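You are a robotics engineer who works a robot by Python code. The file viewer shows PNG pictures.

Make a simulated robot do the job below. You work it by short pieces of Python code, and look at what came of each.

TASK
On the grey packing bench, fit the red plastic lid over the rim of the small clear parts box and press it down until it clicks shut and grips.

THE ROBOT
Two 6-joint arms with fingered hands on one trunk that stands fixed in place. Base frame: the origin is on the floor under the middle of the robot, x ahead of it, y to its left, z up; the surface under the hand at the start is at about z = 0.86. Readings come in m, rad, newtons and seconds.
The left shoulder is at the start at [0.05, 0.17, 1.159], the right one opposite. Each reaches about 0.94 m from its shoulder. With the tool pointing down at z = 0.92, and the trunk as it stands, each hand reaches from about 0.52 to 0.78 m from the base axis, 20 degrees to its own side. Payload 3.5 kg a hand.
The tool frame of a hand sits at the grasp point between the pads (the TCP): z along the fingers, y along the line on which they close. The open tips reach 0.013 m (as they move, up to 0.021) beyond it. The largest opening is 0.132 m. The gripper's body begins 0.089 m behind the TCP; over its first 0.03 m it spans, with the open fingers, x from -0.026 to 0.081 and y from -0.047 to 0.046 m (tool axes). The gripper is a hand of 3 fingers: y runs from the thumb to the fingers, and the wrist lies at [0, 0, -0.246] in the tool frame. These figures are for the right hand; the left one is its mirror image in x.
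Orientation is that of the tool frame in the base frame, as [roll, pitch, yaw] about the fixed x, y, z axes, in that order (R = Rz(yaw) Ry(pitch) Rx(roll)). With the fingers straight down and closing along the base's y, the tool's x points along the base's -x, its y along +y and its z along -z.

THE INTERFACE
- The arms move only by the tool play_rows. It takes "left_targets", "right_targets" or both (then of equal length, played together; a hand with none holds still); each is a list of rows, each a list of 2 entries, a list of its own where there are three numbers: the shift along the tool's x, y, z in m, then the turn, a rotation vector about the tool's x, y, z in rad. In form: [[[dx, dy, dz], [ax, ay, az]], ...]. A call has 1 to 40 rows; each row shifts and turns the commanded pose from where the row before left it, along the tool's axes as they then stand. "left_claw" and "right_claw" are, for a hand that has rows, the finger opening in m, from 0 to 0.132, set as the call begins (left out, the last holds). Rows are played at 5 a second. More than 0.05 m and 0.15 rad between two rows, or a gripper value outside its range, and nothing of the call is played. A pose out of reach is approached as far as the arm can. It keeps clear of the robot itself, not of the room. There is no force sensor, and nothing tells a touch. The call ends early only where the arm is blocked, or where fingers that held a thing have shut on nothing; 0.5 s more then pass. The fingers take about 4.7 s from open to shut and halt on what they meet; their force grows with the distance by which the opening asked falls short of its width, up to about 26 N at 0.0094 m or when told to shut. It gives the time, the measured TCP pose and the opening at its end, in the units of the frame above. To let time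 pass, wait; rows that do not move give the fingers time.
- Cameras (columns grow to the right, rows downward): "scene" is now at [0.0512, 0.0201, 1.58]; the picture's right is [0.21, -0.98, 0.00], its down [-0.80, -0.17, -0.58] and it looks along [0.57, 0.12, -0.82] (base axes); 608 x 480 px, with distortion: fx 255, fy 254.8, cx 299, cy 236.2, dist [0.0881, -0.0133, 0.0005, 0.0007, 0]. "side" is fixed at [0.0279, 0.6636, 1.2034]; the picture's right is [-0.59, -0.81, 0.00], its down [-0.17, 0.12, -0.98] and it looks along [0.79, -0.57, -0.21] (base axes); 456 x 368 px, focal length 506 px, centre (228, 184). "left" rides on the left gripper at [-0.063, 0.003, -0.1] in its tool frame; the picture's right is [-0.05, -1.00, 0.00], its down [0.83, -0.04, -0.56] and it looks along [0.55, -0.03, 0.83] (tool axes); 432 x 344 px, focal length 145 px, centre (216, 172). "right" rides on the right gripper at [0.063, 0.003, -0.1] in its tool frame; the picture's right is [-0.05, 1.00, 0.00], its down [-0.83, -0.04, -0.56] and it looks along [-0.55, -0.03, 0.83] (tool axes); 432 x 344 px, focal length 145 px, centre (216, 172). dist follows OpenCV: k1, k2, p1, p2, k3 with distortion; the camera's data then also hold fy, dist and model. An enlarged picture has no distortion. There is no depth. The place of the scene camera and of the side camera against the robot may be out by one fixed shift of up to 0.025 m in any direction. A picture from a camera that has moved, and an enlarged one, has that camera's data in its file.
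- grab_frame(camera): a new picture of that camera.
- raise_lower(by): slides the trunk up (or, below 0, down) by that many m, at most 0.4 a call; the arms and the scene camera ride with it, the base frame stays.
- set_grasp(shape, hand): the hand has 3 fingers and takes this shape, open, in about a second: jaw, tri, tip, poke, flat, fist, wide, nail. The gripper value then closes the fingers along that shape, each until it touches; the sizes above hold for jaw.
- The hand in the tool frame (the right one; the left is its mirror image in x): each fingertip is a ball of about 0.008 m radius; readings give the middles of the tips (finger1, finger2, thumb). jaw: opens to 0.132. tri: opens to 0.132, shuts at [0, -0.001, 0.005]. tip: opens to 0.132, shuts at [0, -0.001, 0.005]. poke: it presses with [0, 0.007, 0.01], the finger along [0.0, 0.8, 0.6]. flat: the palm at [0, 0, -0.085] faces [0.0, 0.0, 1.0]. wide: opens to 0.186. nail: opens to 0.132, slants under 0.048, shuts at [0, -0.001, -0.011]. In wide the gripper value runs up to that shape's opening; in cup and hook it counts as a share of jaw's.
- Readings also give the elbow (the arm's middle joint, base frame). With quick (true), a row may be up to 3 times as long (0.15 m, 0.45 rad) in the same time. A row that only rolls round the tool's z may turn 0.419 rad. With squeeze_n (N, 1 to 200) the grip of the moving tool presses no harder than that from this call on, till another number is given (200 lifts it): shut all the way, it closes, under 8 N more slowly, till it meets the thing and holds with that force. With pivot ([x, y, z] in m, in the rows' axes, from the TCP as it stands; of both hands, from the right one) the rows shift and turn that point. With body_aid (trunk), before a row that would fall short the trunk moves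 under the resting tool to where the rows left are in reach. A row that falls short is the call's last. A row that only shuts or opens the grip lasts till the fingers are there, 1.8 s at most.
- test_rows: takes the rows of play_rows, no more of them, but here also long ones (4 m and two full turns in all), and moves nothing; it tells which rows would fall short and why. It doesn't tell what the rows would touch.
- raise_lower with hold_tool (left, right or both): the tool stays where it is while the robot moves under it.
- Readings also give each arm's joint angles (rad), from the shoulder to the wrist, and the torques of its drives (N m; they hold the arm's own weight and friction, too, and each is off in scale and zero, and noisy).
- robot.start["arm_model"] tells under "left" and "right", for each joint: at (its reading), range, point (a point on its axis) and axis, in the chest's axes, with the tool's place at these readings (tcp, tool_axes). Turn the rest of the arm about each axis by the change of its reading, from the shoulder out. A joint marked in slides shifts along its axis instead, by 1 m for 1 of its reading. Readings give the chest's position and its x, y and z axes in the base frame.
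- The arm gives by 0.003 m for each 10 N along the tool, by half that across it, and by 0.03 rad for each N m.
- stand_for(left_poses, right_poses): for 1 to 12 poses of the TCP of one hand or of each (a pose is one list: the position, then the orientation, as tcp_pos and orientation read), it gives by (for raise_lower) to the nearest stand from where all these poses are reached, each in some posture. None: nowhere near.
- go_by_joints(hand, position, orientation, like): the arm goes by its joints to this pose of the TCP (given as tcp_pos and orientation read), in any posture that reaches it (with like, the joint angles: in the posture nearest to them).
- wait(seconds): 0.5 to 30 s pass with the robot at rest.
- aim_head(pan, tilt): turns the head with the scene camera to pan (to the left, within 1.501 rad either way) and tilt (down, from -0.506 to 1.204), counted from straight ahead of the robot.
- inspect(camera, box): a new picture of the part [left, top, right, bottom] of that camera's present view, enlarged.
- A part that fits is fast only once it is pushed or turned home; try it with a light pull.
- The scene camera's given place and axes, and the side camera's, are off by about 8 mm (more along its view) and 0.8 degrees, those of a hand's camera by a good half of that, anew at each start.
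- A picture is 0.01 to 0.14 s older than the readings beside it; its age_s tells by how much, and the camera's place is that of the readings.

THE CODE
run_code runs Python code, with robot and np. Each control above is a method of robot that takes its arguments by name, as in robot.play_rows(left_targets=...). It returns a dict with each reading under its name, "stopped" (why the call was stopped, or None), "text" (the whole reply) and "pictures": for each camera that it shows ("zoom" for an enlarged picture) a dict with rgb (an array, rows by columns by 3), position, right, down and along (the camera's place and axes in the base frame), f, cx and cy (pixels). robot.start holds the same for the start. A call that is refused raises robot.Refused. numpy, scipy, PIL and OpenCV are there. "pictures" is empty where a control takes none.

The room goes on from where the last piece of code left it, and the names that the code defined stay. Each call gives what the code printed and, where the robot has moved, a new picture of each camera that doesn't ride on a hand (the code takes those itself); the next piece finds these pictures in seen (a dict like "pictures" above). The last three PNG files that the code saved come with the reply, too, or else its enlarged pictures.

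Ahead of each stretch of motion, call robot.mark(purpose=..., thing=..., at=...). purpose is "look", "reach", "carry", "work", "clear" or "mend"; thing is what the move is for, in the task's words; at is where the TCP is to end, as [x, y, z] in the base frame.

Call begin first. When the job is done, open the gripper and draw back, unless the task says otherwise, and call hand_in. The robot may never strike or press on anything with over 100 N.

Request:
begin()

```text
The code runs in /workdir/runs/start0.
time_s: 0.0
left_tcp_pos: [0.4595, 0.4872, 1.1425]
left_orientation: [-3.141, 0.001, 3.141]
left_finger_gap: 0.1318
left_shape: jaw
left_fingertips: [[-0.0115, 0.0743, 0.0049], [0.0121, 0.0737, 0.0056], [-0.0002, -0.0746, 0.0041]]
left_joint angles: [0.658, 1.99, 0.0, 0.147, 0.0, -1.99, 0.913]
left_joint torques: [0.33, 10.97, -0.94, 9.35, -0.04, -0.04, -0.05]
left_elbow: [0.3855, 0.4292, 1.3506]
right_tcp_pos: [0.6842, 0.0282, 1.0627]
right_orientation: [3.141, -0.001, -3.141]
right_finger_gap: 0.1317
right_shape: jaw
right_fingertips: [[0.0127, 0.0734, 0.005], [-0.0125, 0.0741, 0.0048], [-0.0002, -0.0748, 0.0047]]
right_joint angles: [-0.304, 1.796, 0.0, 0.262, 0.0, -1.796, -1.269]
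right_joint torques: [-0.07, 17.15, -0.39, 5.12, -0.08, -0.01, -0.19]
right_elbow: [0.5924, -0.0011, 1.2881]
trunk travel left (down, up): [-0.644, 0.066]
chest position: [-0.0003, 0.0014, 1.1589]
chest axes: [[1.0, 0.0, -0.0002], [0.0, 1.0, -0.0006], [0.0002, 0.0006, 1.0]]
head pan, tilt: [0.208, 0.955]
at 0 s; pictures: scene, side
```

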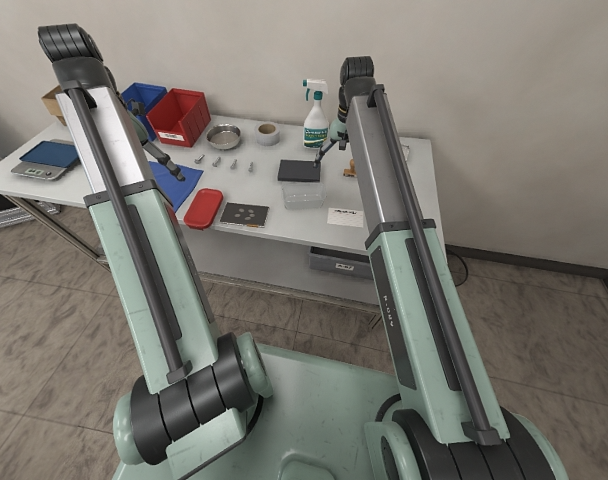

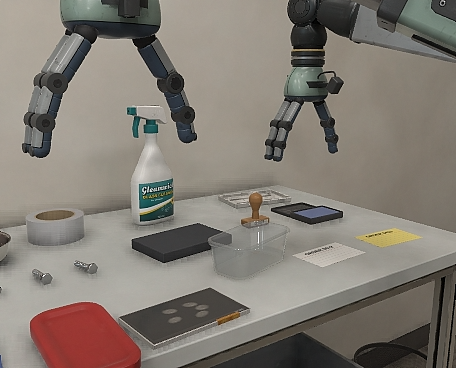

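```python
from PIL import Image
import pickle
print(robot.start.keys())
print(robot.start['arm_model'])
for k,p in robot.start['pictures'].items():
    print(k,{a:b for a,b in p.items() if a!='rgb'})
z1=robot.inspect(camera='scene',box=[170,170,250,240])['pictures']['zoom']
z2=robot.inspect(camera='scene',box=[265,155,345,225])['pictures']['zoom']
z3=robot.inspect(camera='side',box=[195,200,305,290])['pictures']['zoom']
for i,z in enumerate([z1,z2,z3]):
    print({a:b for a,b in z.items() if a!='rgb'}, z['rgb'].shape)
    Image.fromarray(z['rgb']).save(f'z{i}.png')
```

```text
dict_keys(['stopped', 'text', 'time_s', 'left_tcp_pos', 'left_orientation', 'left_finger_gap', 'left_shape', 'left_fingertips', 'left_joint angles', 'left_joint torques', 'left_elbow', 'right_tcp_pos', 'right_orientation', 'right_finger_gap', 'right_shape', 'right_fingertips', 'right_joint angles', 'right_joint torques', 'right_elbow', 'trunk travel left (down, up)', 'chest position', 'chest axes', 'head pan, tilt', 'pictures', 'arm_model'])
{'left': {'at': [0.65712, 1.99037, 0.00017, 0.14713, 0.0, -1.9902, 0.91368], 'range': [[-1.8675, 1.8675], [0.66323, 2.40855], [0.0, 0.0], [0.0, 0.27925], [-2.86234, 2.86234], [-2.00713, 2.00713], [-3.00197, 3.00197]], 'point': [[0.0498, 0.1694, -0.1292], [0.0498, 0.1693, 0.0008], [0.2667, 0.3366, 0.1231], [0.3876, 0.4298, 0.1913], [0.3876, 0.4298, 0.1913], [0.4599, 0.4856, 0.2321], [0.4599, 0.4856, 0.1671]], 'axis': [[-0.0002, -0.0006, 1.0], [0.6109, -0.7917, -0.0004], [0.0, 0.0, 0.0], [0.723, 0.5577, 0.4078], [-0.723, -0.5577, -0.4078], [0.6109, -0.7917, -0.0004], [-0.0003, -0.0007, 1.0]], 'slides': [False, False, False, True, False, False, False], 'tcp': [0.4599, 0.4858, -0.0143], 'tool_axes': [[-1.0, 0.0, -0.0003], [0.0, 1.0, 0.0007], [0.0003, 0.0007, -1.0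]]}, 'right': {'at': [-0.30281, 1.79542, 0.0, 0.26128, 0.0, -1.79542, -1.26798], 'range': [[-1.8675, 1.8675], [0.66323, 2.40855], [0.0, 0.0], [0.0, 0.27925], [-2.86234, 2.86234], [-2.00713, 2.00713], [-3.00197, 3.00197]], 'point': [[0.0498, -0.1706, -0.1294], [0.0498, -0.1707, 0.0006], [0.3289, -0.0835, 0.0675], [0.5906, -0.0018, 0.1302], [0.5906, -0.0018, 0.1302], [0.6837, 0.0273, 0.1525], [0.6837, 0.0273, 0.0875]], 'axis': [[0.0002, 0.0006, -1.0], [0.2982, -0.9545, -0.0005], [0.0, 0.0, 0.0], [0.9305, 0.2906, 0.223], [0.9305, 0.2906, 0.223], [0.2982, -0.9545, -0.0005], [0.0002, 0.0005, -1.0]], 'slides': [False, False, False, True, False, False, False], 'tcp': [0.6837, 0.0274, -0.0938], 'tool_axes': [[-1.0, 0.0, -0.0002], [0.0, 1.0, 0.0005], [0.0002, 0.0005, -1.0]]}}
scene {'position': array([0.0512, 0.0201, 1.58  ]), 'right': array([ 2.062e-01, -9.785e-01,  5.000e-04]), 'down': array([-0.7985, -0.1686, -0.5779]), 'along': array([ 0.5656,  0.1188, -0.8161]), 'f': 255.0, 'cx': 299.0, 'cy': 236.2, 'fy': 254.8, 'dist': array([ 0.0881, -0.0133,  0.0005,  0.0007,  0.    ]), 'model': 'radial', 'age_s': 0.042}
right {'position': array([0.6213, 0.0317, 1.1641]), 'right': array([ 0.0529,  0.9986, -0.    ]), 'down': array([ 0.8309, -0.044 ,  0.5545]), 'along': array([ 0.5538, -0.0294, -0.8321]), 'f': 145.2, 'cx': 216.0, 'cy': 172.0, 'age_s': 0.04}
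left {'position': array([0.523 , 0.4886, 1.2409]), 'right': array([ 5.160e-02, -9.987e-01, -3.000e-04]), 'down': array([-0.83  , -0.043 ,  0.5562]), 'along': array([-0.5555, -0.0284, -0.8311]), 'f': 145.2, 'cx': 216.0, 'cy': 172.0, 'age_s': 0.033}
side {'position': array([0.0279, 0.6636, 1.2034]), 'right': array([-0.5868, -0.8097,  0.    ]), 'down': array([-0.1704,  0.1235, -0.9776]), 'along': array([ 0.7916, -0.5737, -0.2104]), 'f': 505.5, 'cx': 228.0, 'cy': 184.0, 'age_s': 0.038}
{'position': array([0.0512, 0.0201, 1.58  ]), 'right': array([ 2.062e-01, -9.785e-01,  5.000e-04]), 'down': array([-0.7985, -0.1686, -0.5779]), 'along': array([ 0.5656,  0.1188, -0.8161]), 'f': 1760.5, 'cx': 908.3, 'cy': 453.8, 'age_s': 0.042} (480, 608, 3)
{'position': array([0.0512, 0.0201, 1.58  ]), 'right': array([ 2.062e-01, -9.785e-01,  5.000e-04]), 'down': array([-0.7985, -0.1686, -0.5779]), 'along': array([ 0.5656,  0.1188, -0.8161]), 'f': 1762.5, 'cx': 262.9, 'cy': 557.1, 'age_s': 0.042} (480, 608, 3)
{'position': array([0.0279, 0.6636, 1.2034]), 'right': array([-0.5868, -0.8097,  0.    ]), 'down': array([-0.1704,  0.1235, -0.9776]), 'along': array([ 0.7916, -0.5737, -0.2104]), 'f': 2067.1, 'cx': 138.0, 'cy': -65.4, 'age_s': 0.038} (368, 456, 3)
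at 0 s; pictures: z0.png, z1.png, z2.png
```

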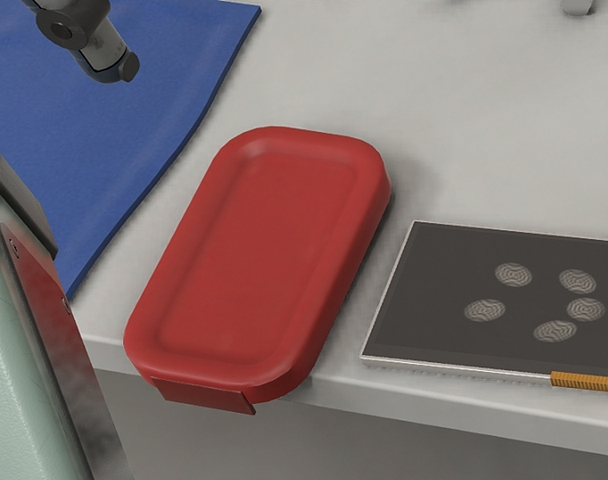

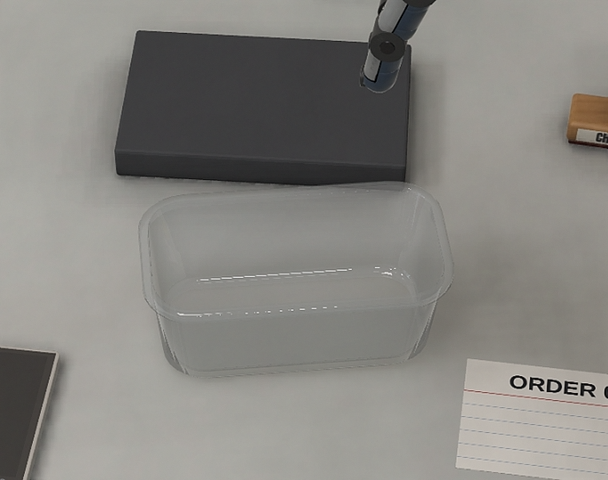

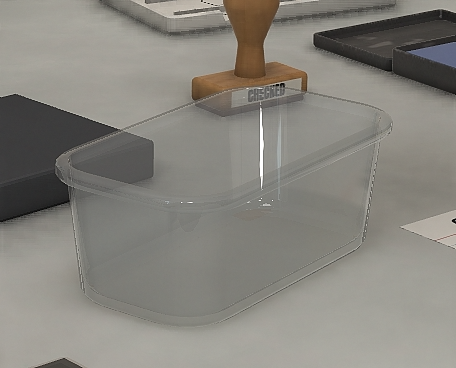

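```python
z4=robot.inspect(camera='side',box=[20,278,150,368])['pictures']['zoom']
L=robot.grab_frame(camera='left')['pictures']['left']
Rr=robot.grab_frame(camera='right')['pictures']['right']
Image.fromarray(z4['rgb']).resize((912,736),Image.LANCZOS).save('a.png')
Image.fromarray(L['rgb']).resize((864,688),Image.LANCZOS).save('b.png')
Image.fromarray(Rr['rgb']).resize((864,688),Image.LANCZOS).save('c.png')
print({a:b for a,b in z4.items() if a!='rgb'})
```

```text
{'position': array([0.0279, 0.6636, 1.2034]), 'right': array([-0.5868, -0.8097,  0.    ]), 'down': array([-0.1704,  0.1235, -0.9776]), 'along': array([ 0.7916, -0.5737, -0.2104]), 'f': 1773.3, 'cx': 729.6, 'cy': -277.4, 'age_s': 0.038}
at 0 s; pictures: a.png, b.png, c.png
```

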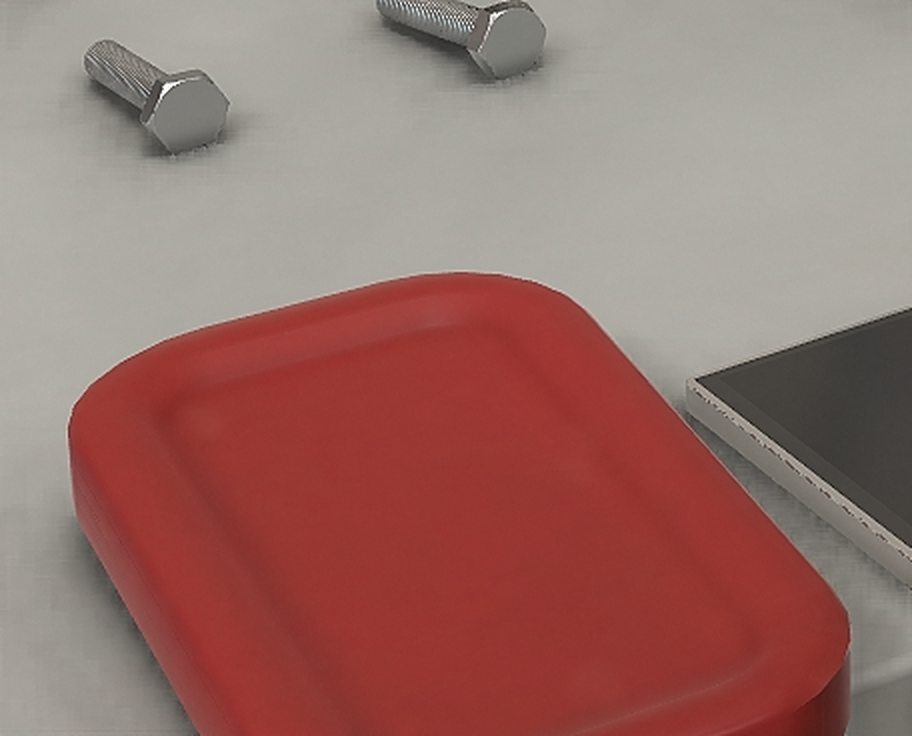

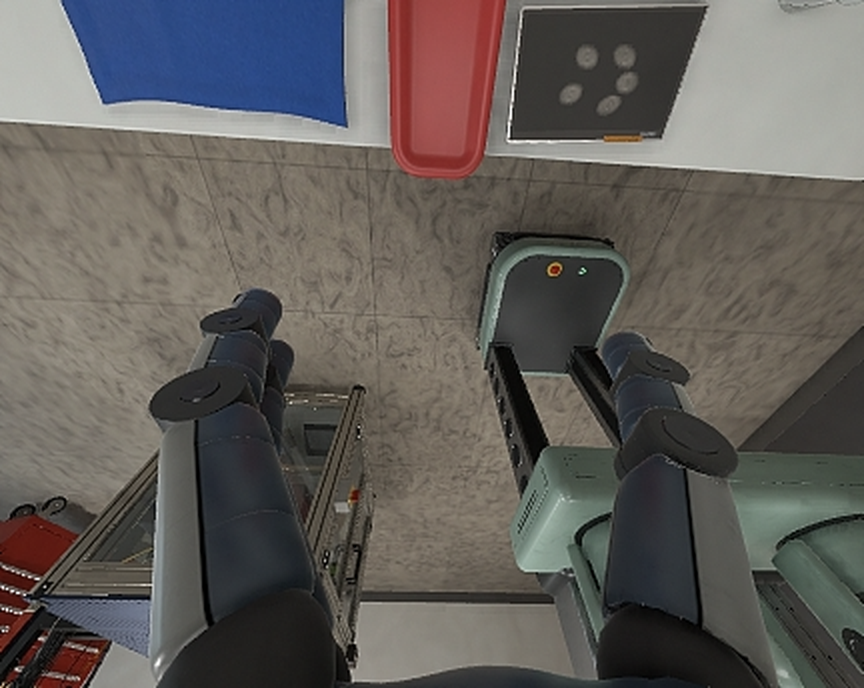

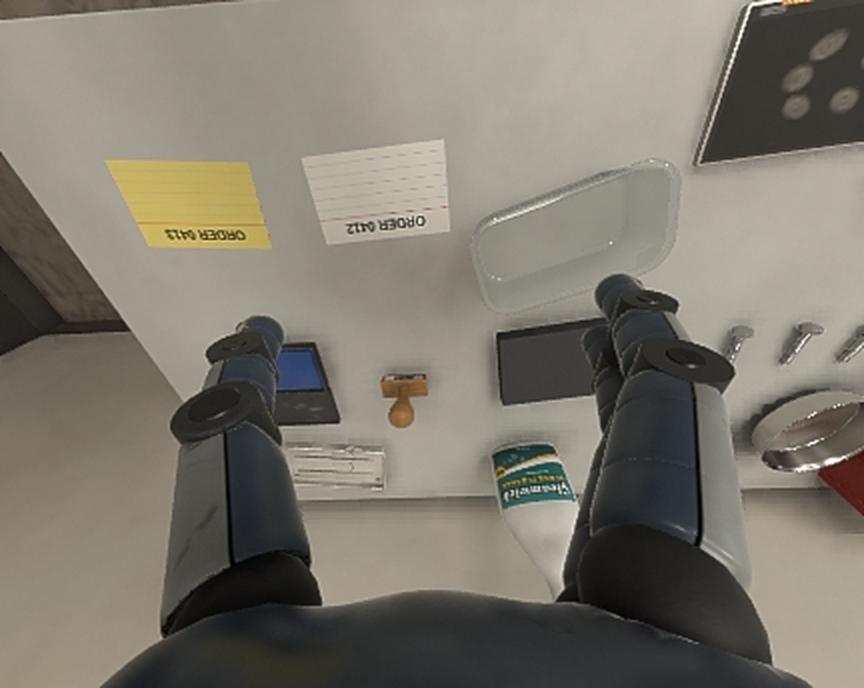

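```python
import cv2
from scipy.spatial.transform import Rotation as Rot
def ray(p,u,v):
    if 'dist' in p and p.get('dist') is not None:
        K=np.array([[p['f'],0,p['cx']],[0,p['fy'],p['cy']],[0,0,1]])
        x,y=cv2.undistortPoints(np.array([[[u,v]]],float),K,np.array(p['dist'])).ravel()
    else:
        x=(u-p['cx'])/p['f']; y=(v-p['cy'])/p['f']
    d=np.array(p['along'])+x*np.array(p['right'])+y*np.array(p['down'])
    return np.array(p['position']),d/np.linalg.norm(d)
def onz(p,u,v,z):
    o,d=ray(p,u,v); return o+d*(z-o[2])/d[2]
def proj(p,X):
    X=np.atleast_2d(X)-p['position']
    z=X@p['along']
    return np.c_[p['cx']+p['f']*(X@p['right'])/z, p['cy']+p['f']*(X@p['down'])/z]
def tri(obs):
    A=np.zeros((3,3));b=np.zeros(3);rs=[]
    for p,u,v in obs:
        o,d=ray(p,u,v);M=np.eye(3)-np.outer(d,d);A+=M;b+=M@o;rs.append((o,M))
    X=np.linalg.solve(A,b)
    return X,[round(float(np.linalg.norm(M@(X-o))),4) for o,M in rs]
np.set_printoptions(precision=4,suppress=True)
for uv in [(270,127),(350,137),(385,170),(295,360),(240,388),(160,373),(125,335),(220,152)]:
    print(uv,onz(z1,*uv,0.875))
for uv in [(139,225),(170,197),(400,182),(437,205),(453,275),(415,303),(180,318),(146,295)]:
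    print(uv,onz(z2,*uv,0.915))
print('card corner',tri([(z1,414,221),(z4,688/2,379/2),(L,521/2,6/2)]))
z5=robot.inspect(camera='right',box=[225,65,355,170])['pictures']['zoom']
z6=robot.inspect(camera='left',box=[165,0,285,96])['pictures']['zoom']
z7=robot.inspect(camera='left',box=[245,0,365,96])['pictures']['zoom']
def sv(p,n,s=2):
    im=Image.fromarray(p['rgb']); im.resize((im.width*s,im.height*s),Image.LANCZOS).save(n)
sv(z5,'a.png');sv(z6,'b.png');sv(z7,'c.png')
```

```text
(270, 127) [0.6867 0.5221 0.875 ]
(350, 137) [0.6885 0.4749 0.875 ]
(385, 170) [0.6684 0.446  0.875 ]
(295, 360) [0.5326 0.4407 0.875 ]
(240, 388) [0.51   0.4606 0.875 ]
(160, 373) [0.5106 0.5043 0.875 ]
(125, 335) [0.5298 0.533  0.875 ]
(220, 152) [0.6625 0.5413 0.875 ]
(139, 225) [0.7109 0.2264 0.915 ]
(170, 197) [0.7351 0.2152 0.915 ]
(400, 182) [0.7723 0.0955 0.915 ]
(437, 205) [0.7588 0.0731 0.915 ]
(453, 275) [0.7089 0.0571 0.915 ]
(415, 303) [0.6851 0.0733 0.915 ]
(180, 318) [0.6499 0.1893 0.915 ]
(146, 295) [0.662  0.2102 0.915 ]
card corner (array([0.6285, 0.4149, 0.8812]), [0.0028, 0.0023, 0.0046])
at 0 s; pictures: a.png, b.png, c.png
```

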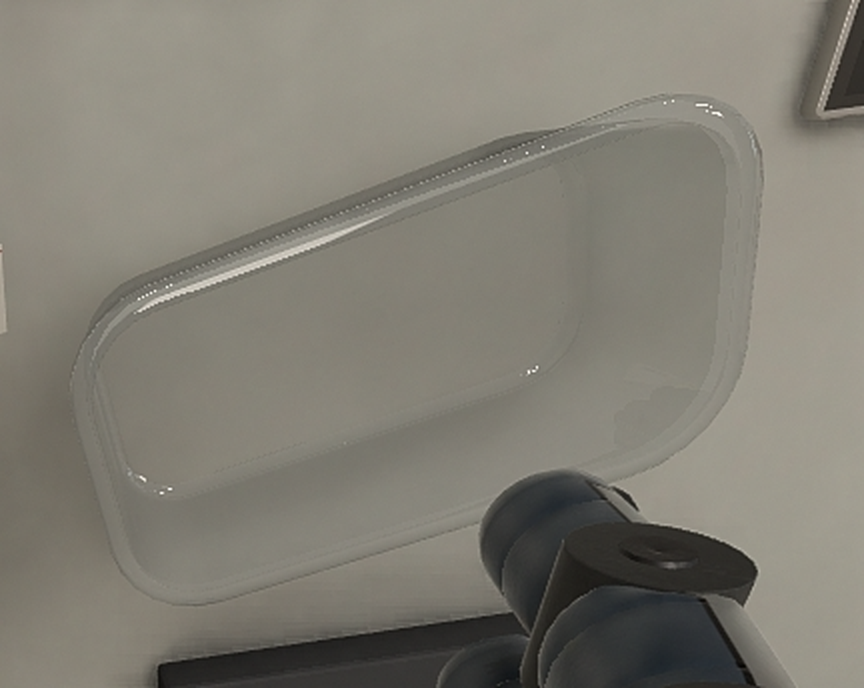

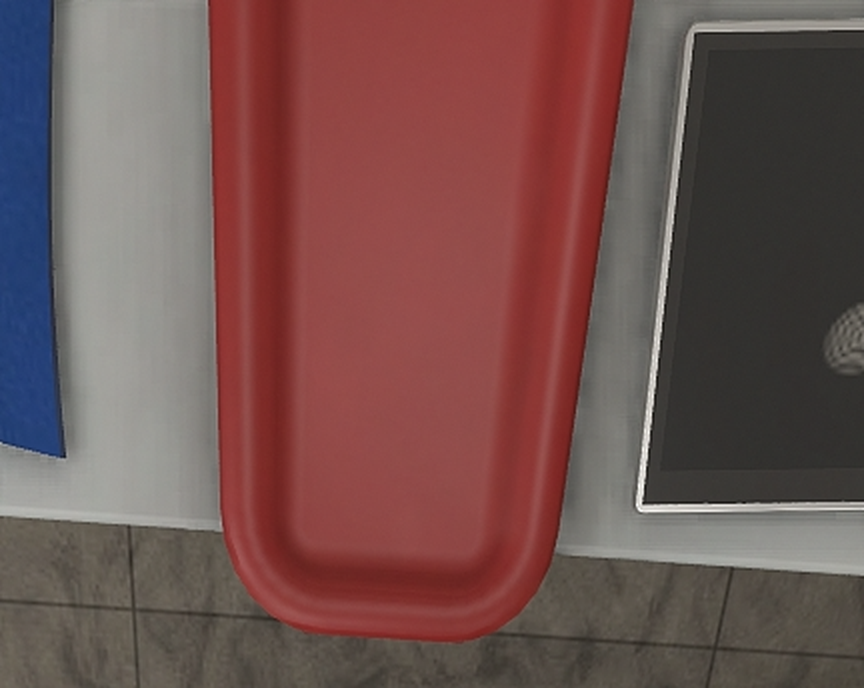

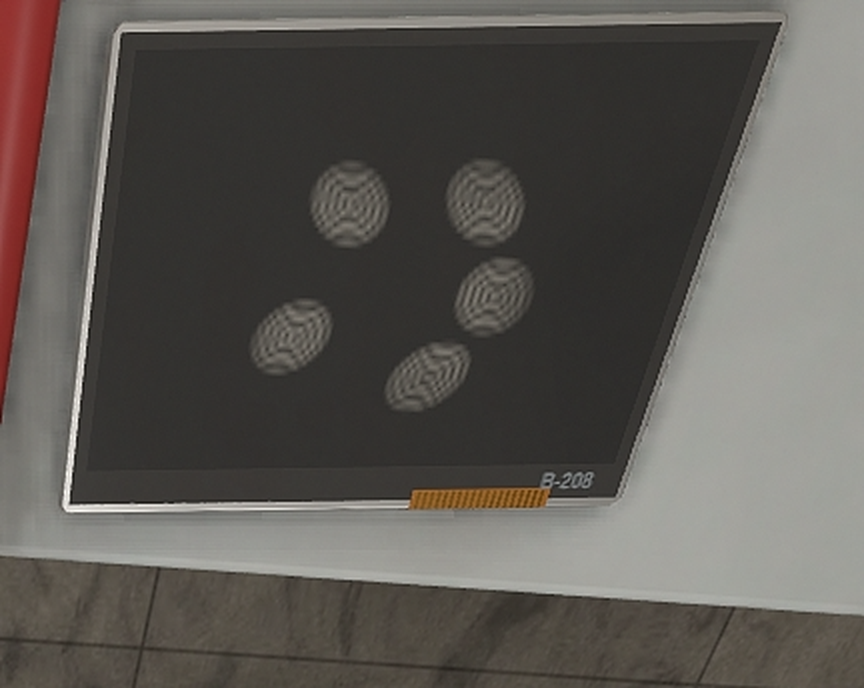

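```python
s_pan=robot.inspect(camera='scene',box=[205,185,285,245])['pictures']['zoom']
d_pan=robot.inspect(camera='side',box=[112,260,256,368])['pictures']['zoom']
r_pan=robot.inspect(camera='right',box=[322,0,432,88])['pictures']['zoom']
sv(s_pan,'a.png');sv(d_pan,'b.png');sv(r_pan,'c.png')
```

```text
at 0 s; pictures: a.png, b.png, c.png
```

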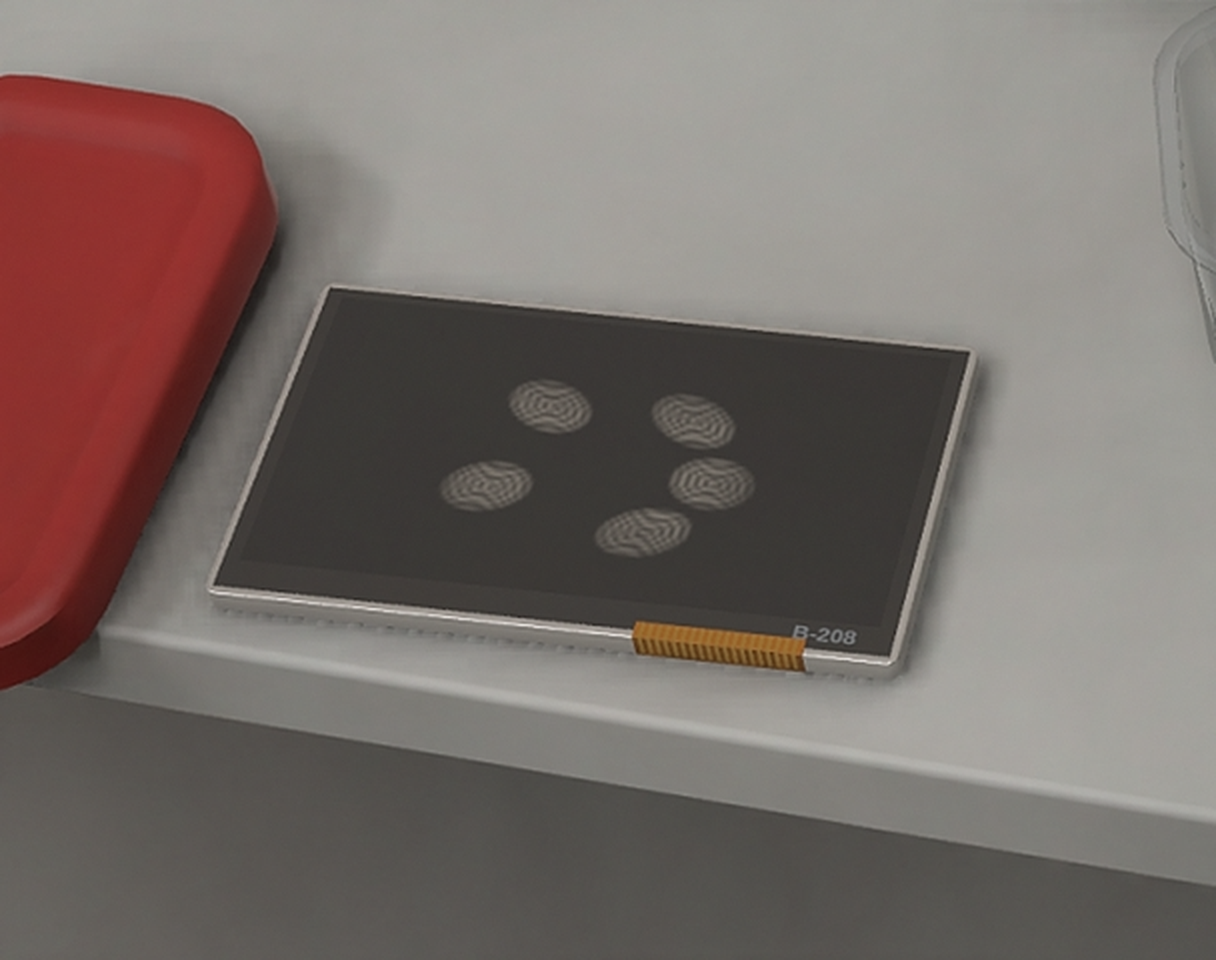

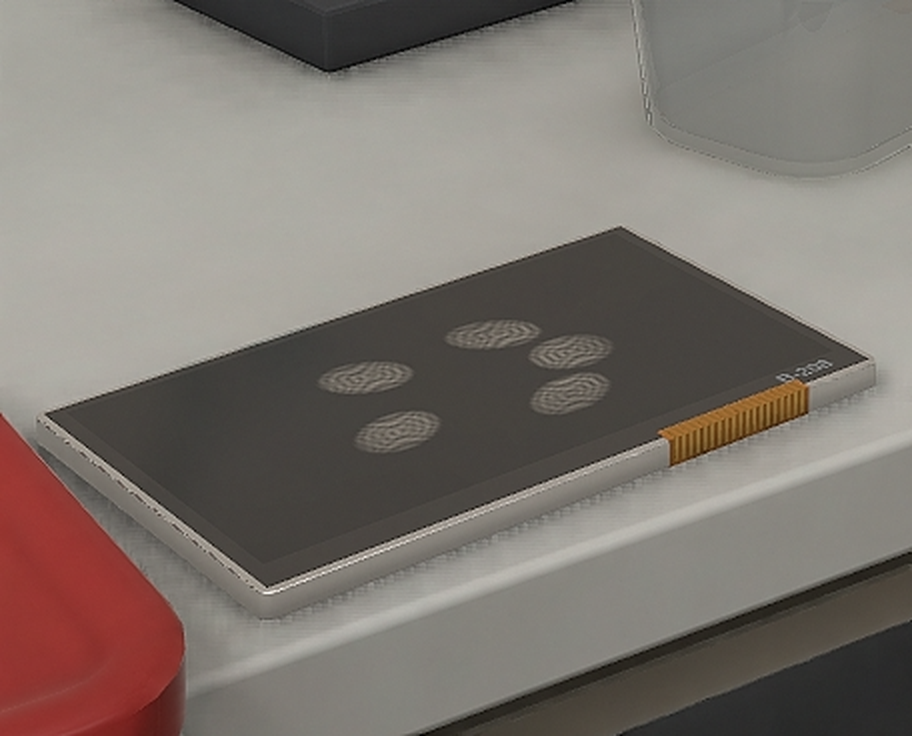

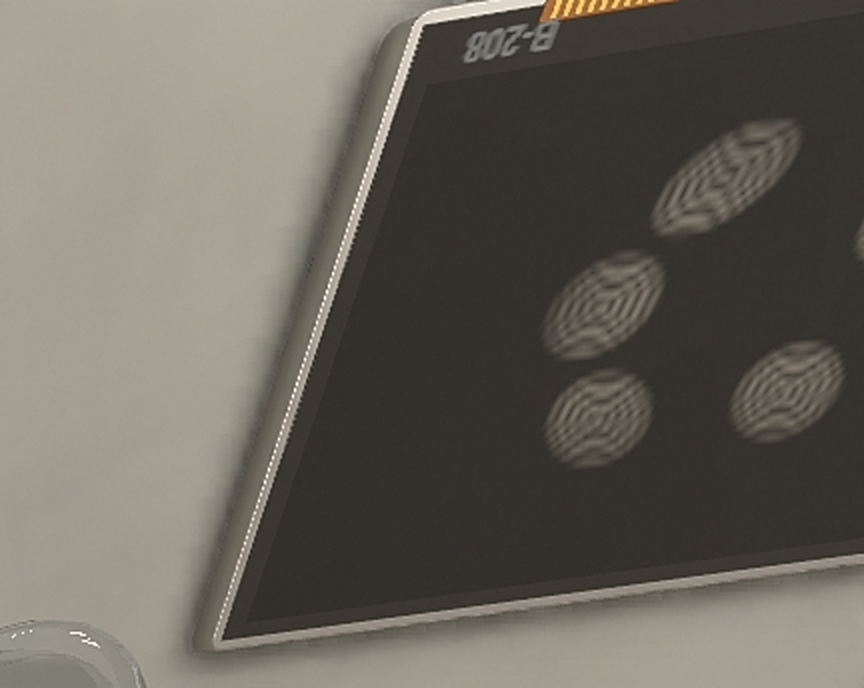

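```python
s_c=robot.inspect(camera='scene',box=[270,150,370,230])['pictures']['zoom']
d_c=robot.inspect(camera='side',box=[285,190,430,290])['pictures']['zoom']
r_c=robot.inspect(camera='right',box=[45,40,235,180])['pictures']['zoom']
sv(s_c,'a.png');sv(d_c,'b.png');sv(r_c,'c.png')
```

```text
at 0 s; pictures: a.png, b.png, c.png
```

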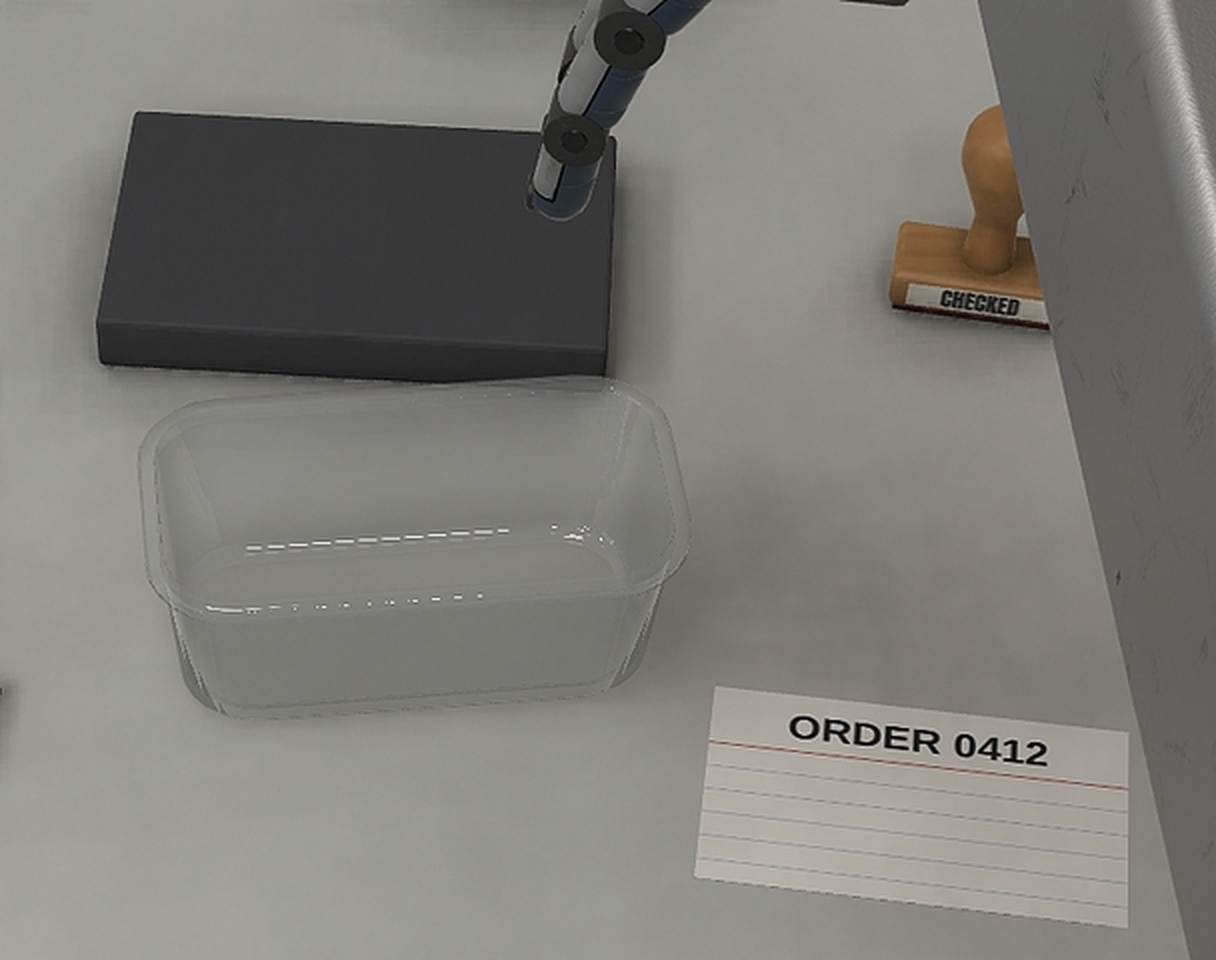

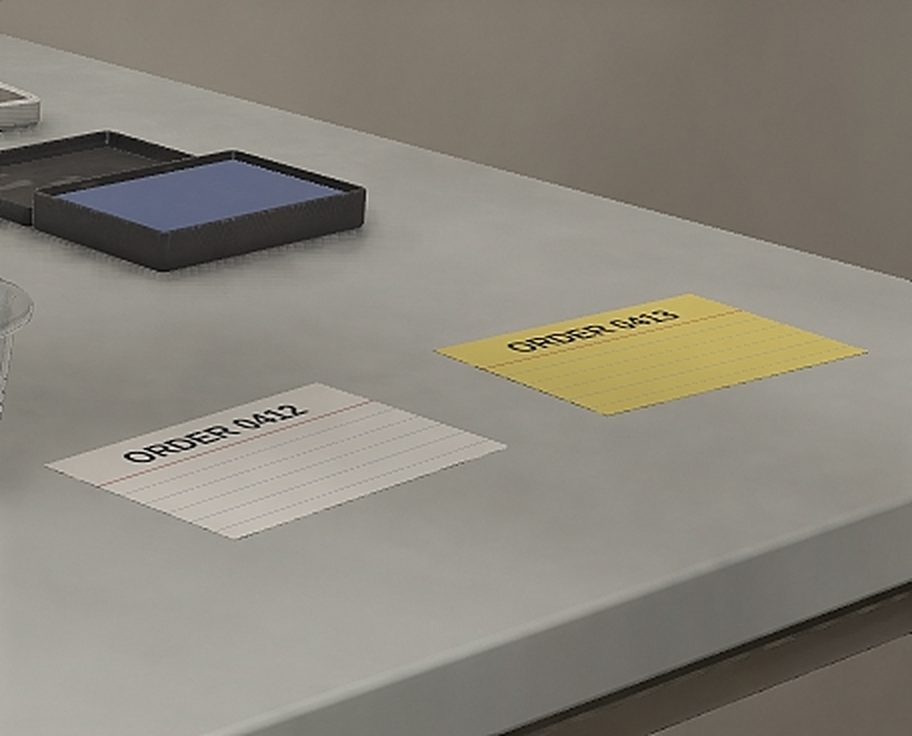

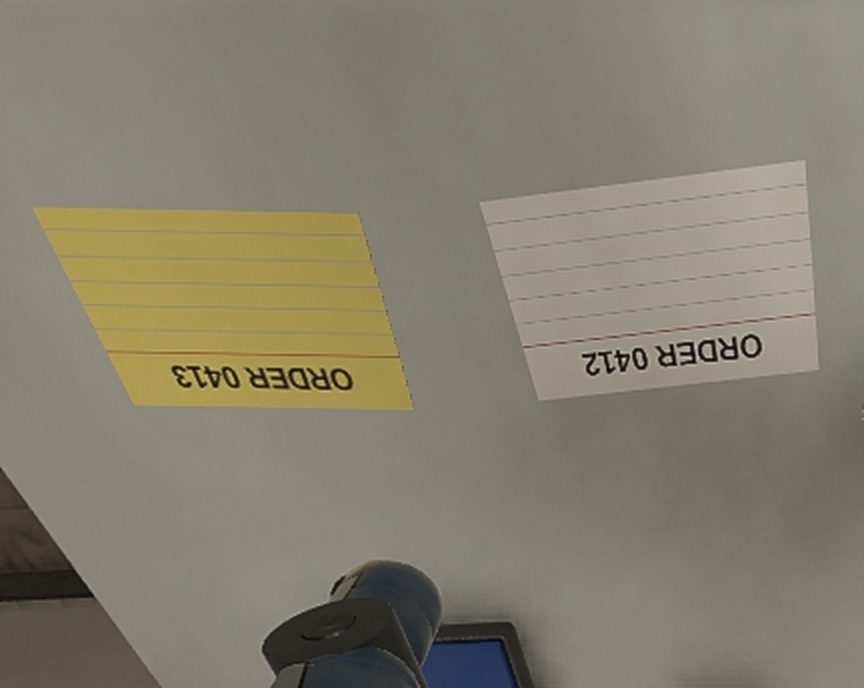

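```python
d_s=robot.inspect(camera='side',box=[120,195,240,285])['pictures']['zoom']
r_s=robot.inspect(camera='right',box=[235,145,325,215])['pictures']['zoom']
d_f=robot.inspect(camera='side',box=[250,85,360,170])['pictures']['zoom']
sv(d_s,'a.png');sv(r_s,'b.png');sv(d_f,'c.png')
```

```text
at 0 s; pictures: a.png, b.png, c.png
```

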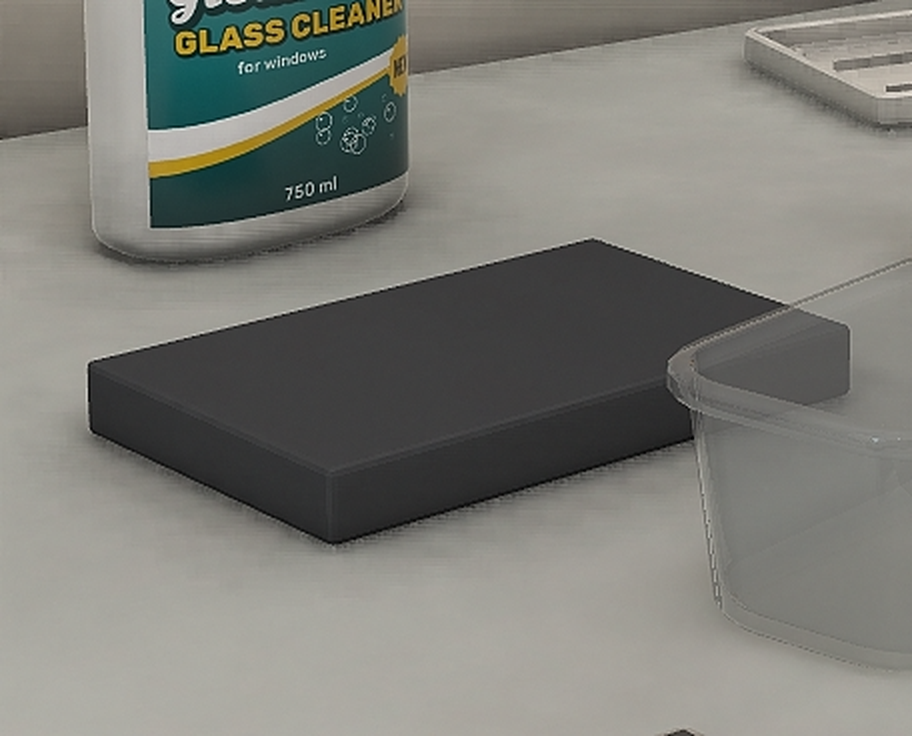

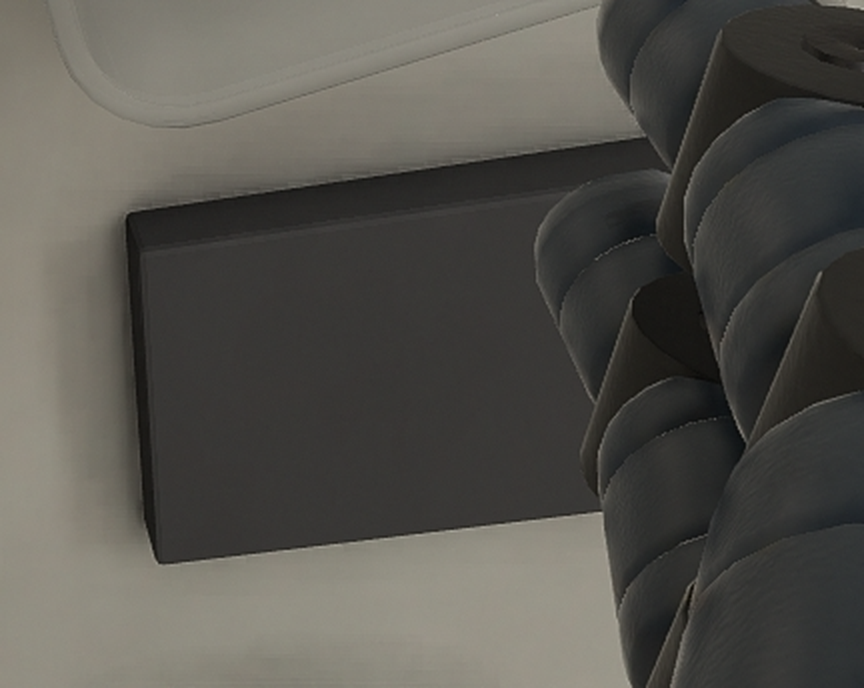

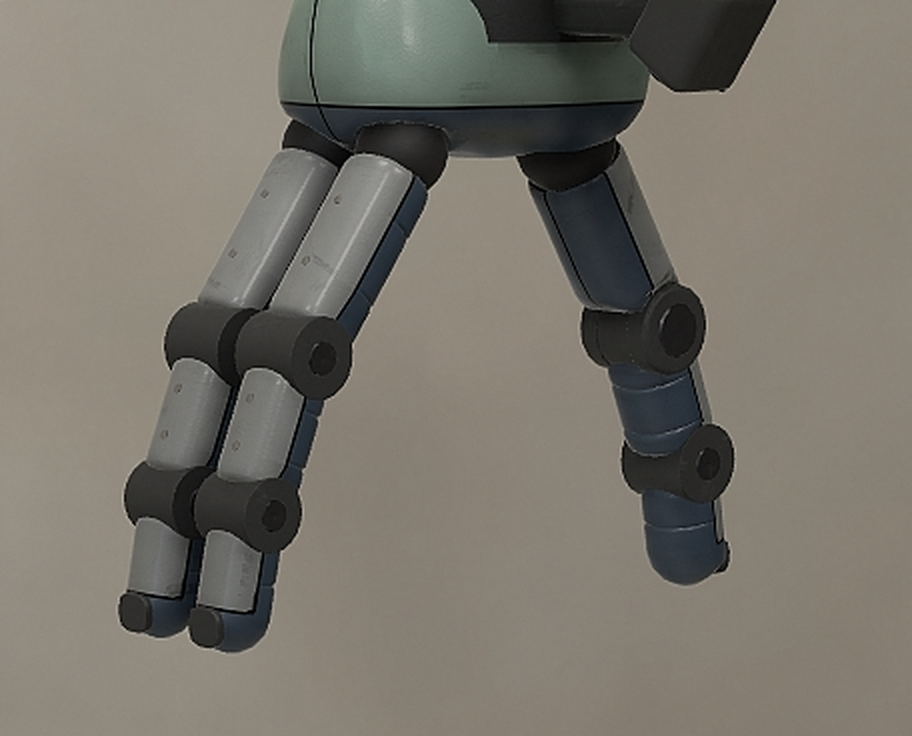

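```python
d_fl=robot.inspect(camera='side',box=[10,30,210,180])['pictures']['zoom']
l_f=robot.inspect(camera='left',box=[90,130,170,200])['pictures']['zoom']
l_t=robot.inspect(camera='left',box=[280,150,360,220])['pictures']['zoom']
def Rm(o): return Rot.from_euler('xyz',o).as_matrix()
def tips(r,h): return np.array(r[h+'_tcp_pos'])+np.array(r[h+'_fingertips'])@Rm(r[h+'_orientation']).T
def draw_tips(p,T,n,s=2):
    im=cv2.resize(p['rgb'],None,fx=s,fy=s,interpolation=cv2.INTER_CUBIC)
    for X in T:
        uv=proj(p,X)[0]*s; z=(X-p['position'])@p['along']
        cv2.circle(im,(int(uv[0]),int(uv[1])),int(p['f']*0.008/z*s),(255,255,0),1);print(n,uv,p['f']*0.008/z*s)
    Image.fromarray(im).save(n)
TL=tips(robot.start,'left');TR=tips(robot.start,'right')
draw_tips(d_fl,TL,'a.png');draw_tips(l_f,TL,'b.png');draw_tips(l_t,TL,'c.png')
print(proj(d_f,TR)*2, proj(s_c,TR)*2, proj(z1,TL))
```

```text
a.png [ 27.9637 598.7576] 43.57365077434304
a.png [ 66.0903 619.4424] 45.530837314867036
a.png [762.6716 538.6411] 36.923971844688324
b.png [321.3823 191.2378] 101.35230387023401
b.png [418.0543 432.2487] 90.3448285238352
b.png [2123.9594  399.4534] 93.22194203449563
c.png [-1546.0177    -5.3622] 101.35230387023401
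c.png [-1449.3457   235.6487] 90.3448285238352
c.png [256.5594 202.8534] 93.22194203449563
[[193.8249 658.1144]
 [112.485  641.256 ]
 [648.1667 585.2153]] [[ 544.1084  220.5342]
 [ 558.124   156.4689]
 [1134.4977  267.3221]] [[-269.342     0.0426]
 [-304.2076   43.5251]
 [  80.3357   75.3373]]
at 0 s; pictures: a.png, b.png, c.png
```

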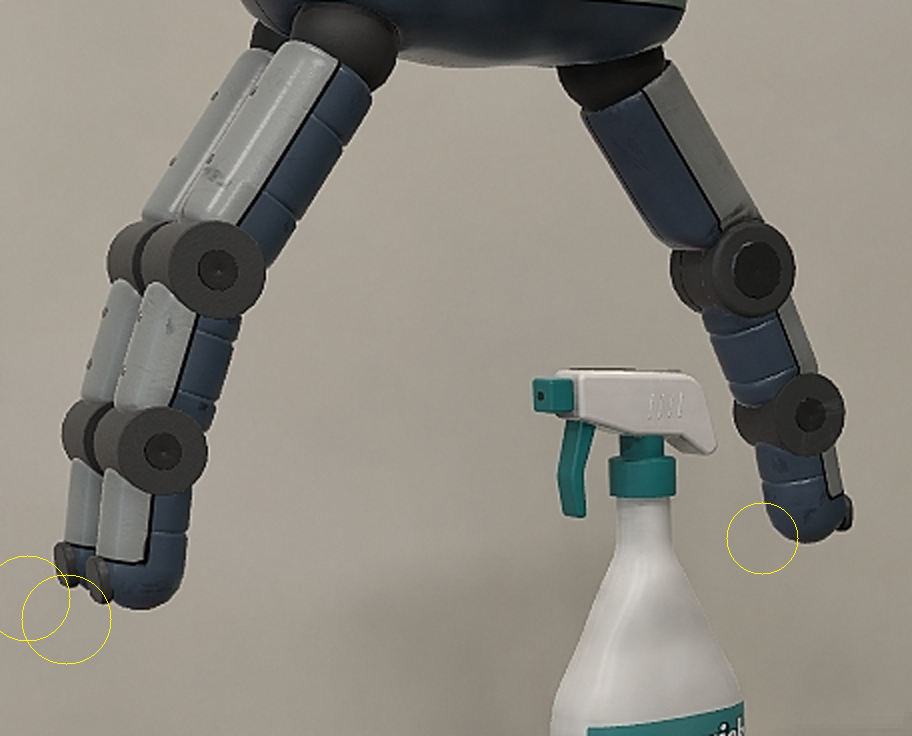

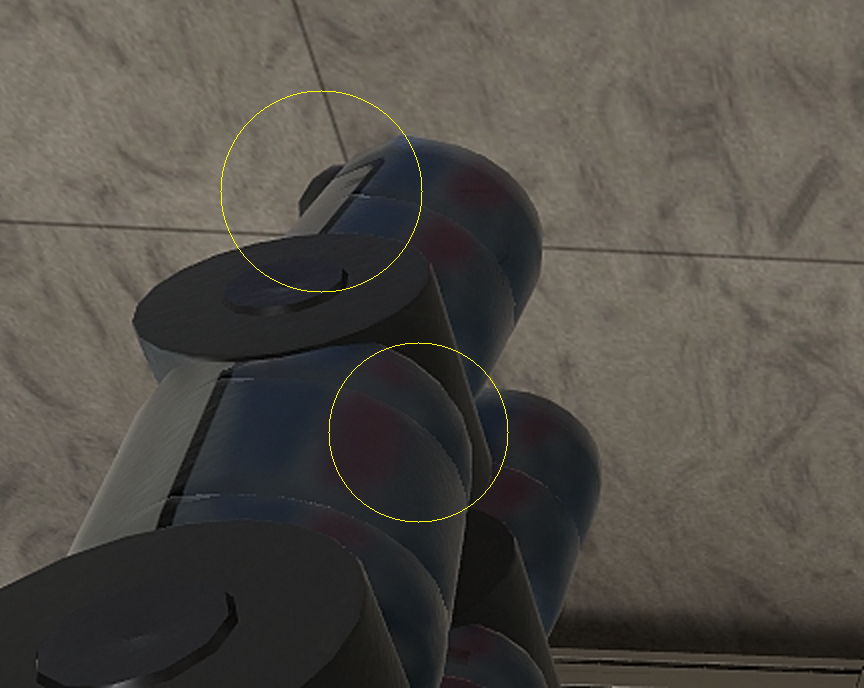

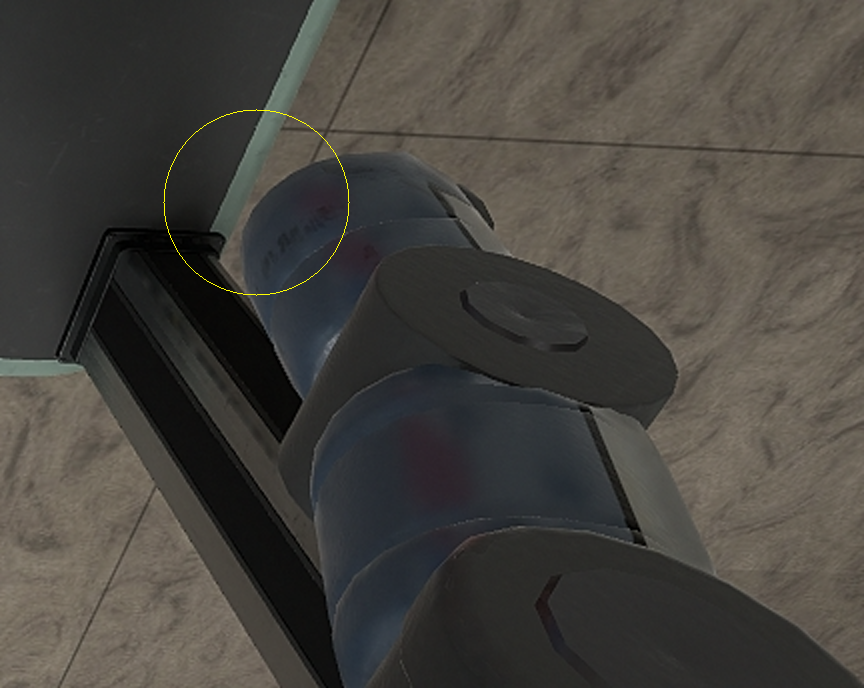

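```python
r_t=robot.inspect(camera='right',box=[90,140,170,210])['pictures']['zoom']
r_f=robot.inspect(camera='right',box=[275,125,355,195])['pictures']['zoom']
s_l=robot.inspect(camera='scene',box=[150,150,210,198])['pictures']['zoom']
draw_tips(r_t,TR,'a.png');draw_tips(r_f,TR,'b.png');draw_tips(s_l,TL,'c.png')
```

```text
a.png [2182.7078   59.9836] 99.98627438554897
a.png [2107.9858  321.6489] 89.21494240763906
a.png [426.5282 281.079 ] 90.92335294145506
b.png [364.5078 207.3836] 99.98627438554897
b.png [289.7858 469.0489] 89.21494240763906
b.png [-1391.6718   428.479 ] 90.92335294145506
c.png [-492.3881  383.6827] 62.29315481557751
c.png [-594.6064  511.164 ] 63.52242692672005
c.png [532.7904 604.4304] 64.71902898672094
at 0 s; pictures: a.png, b.png, c.png
```

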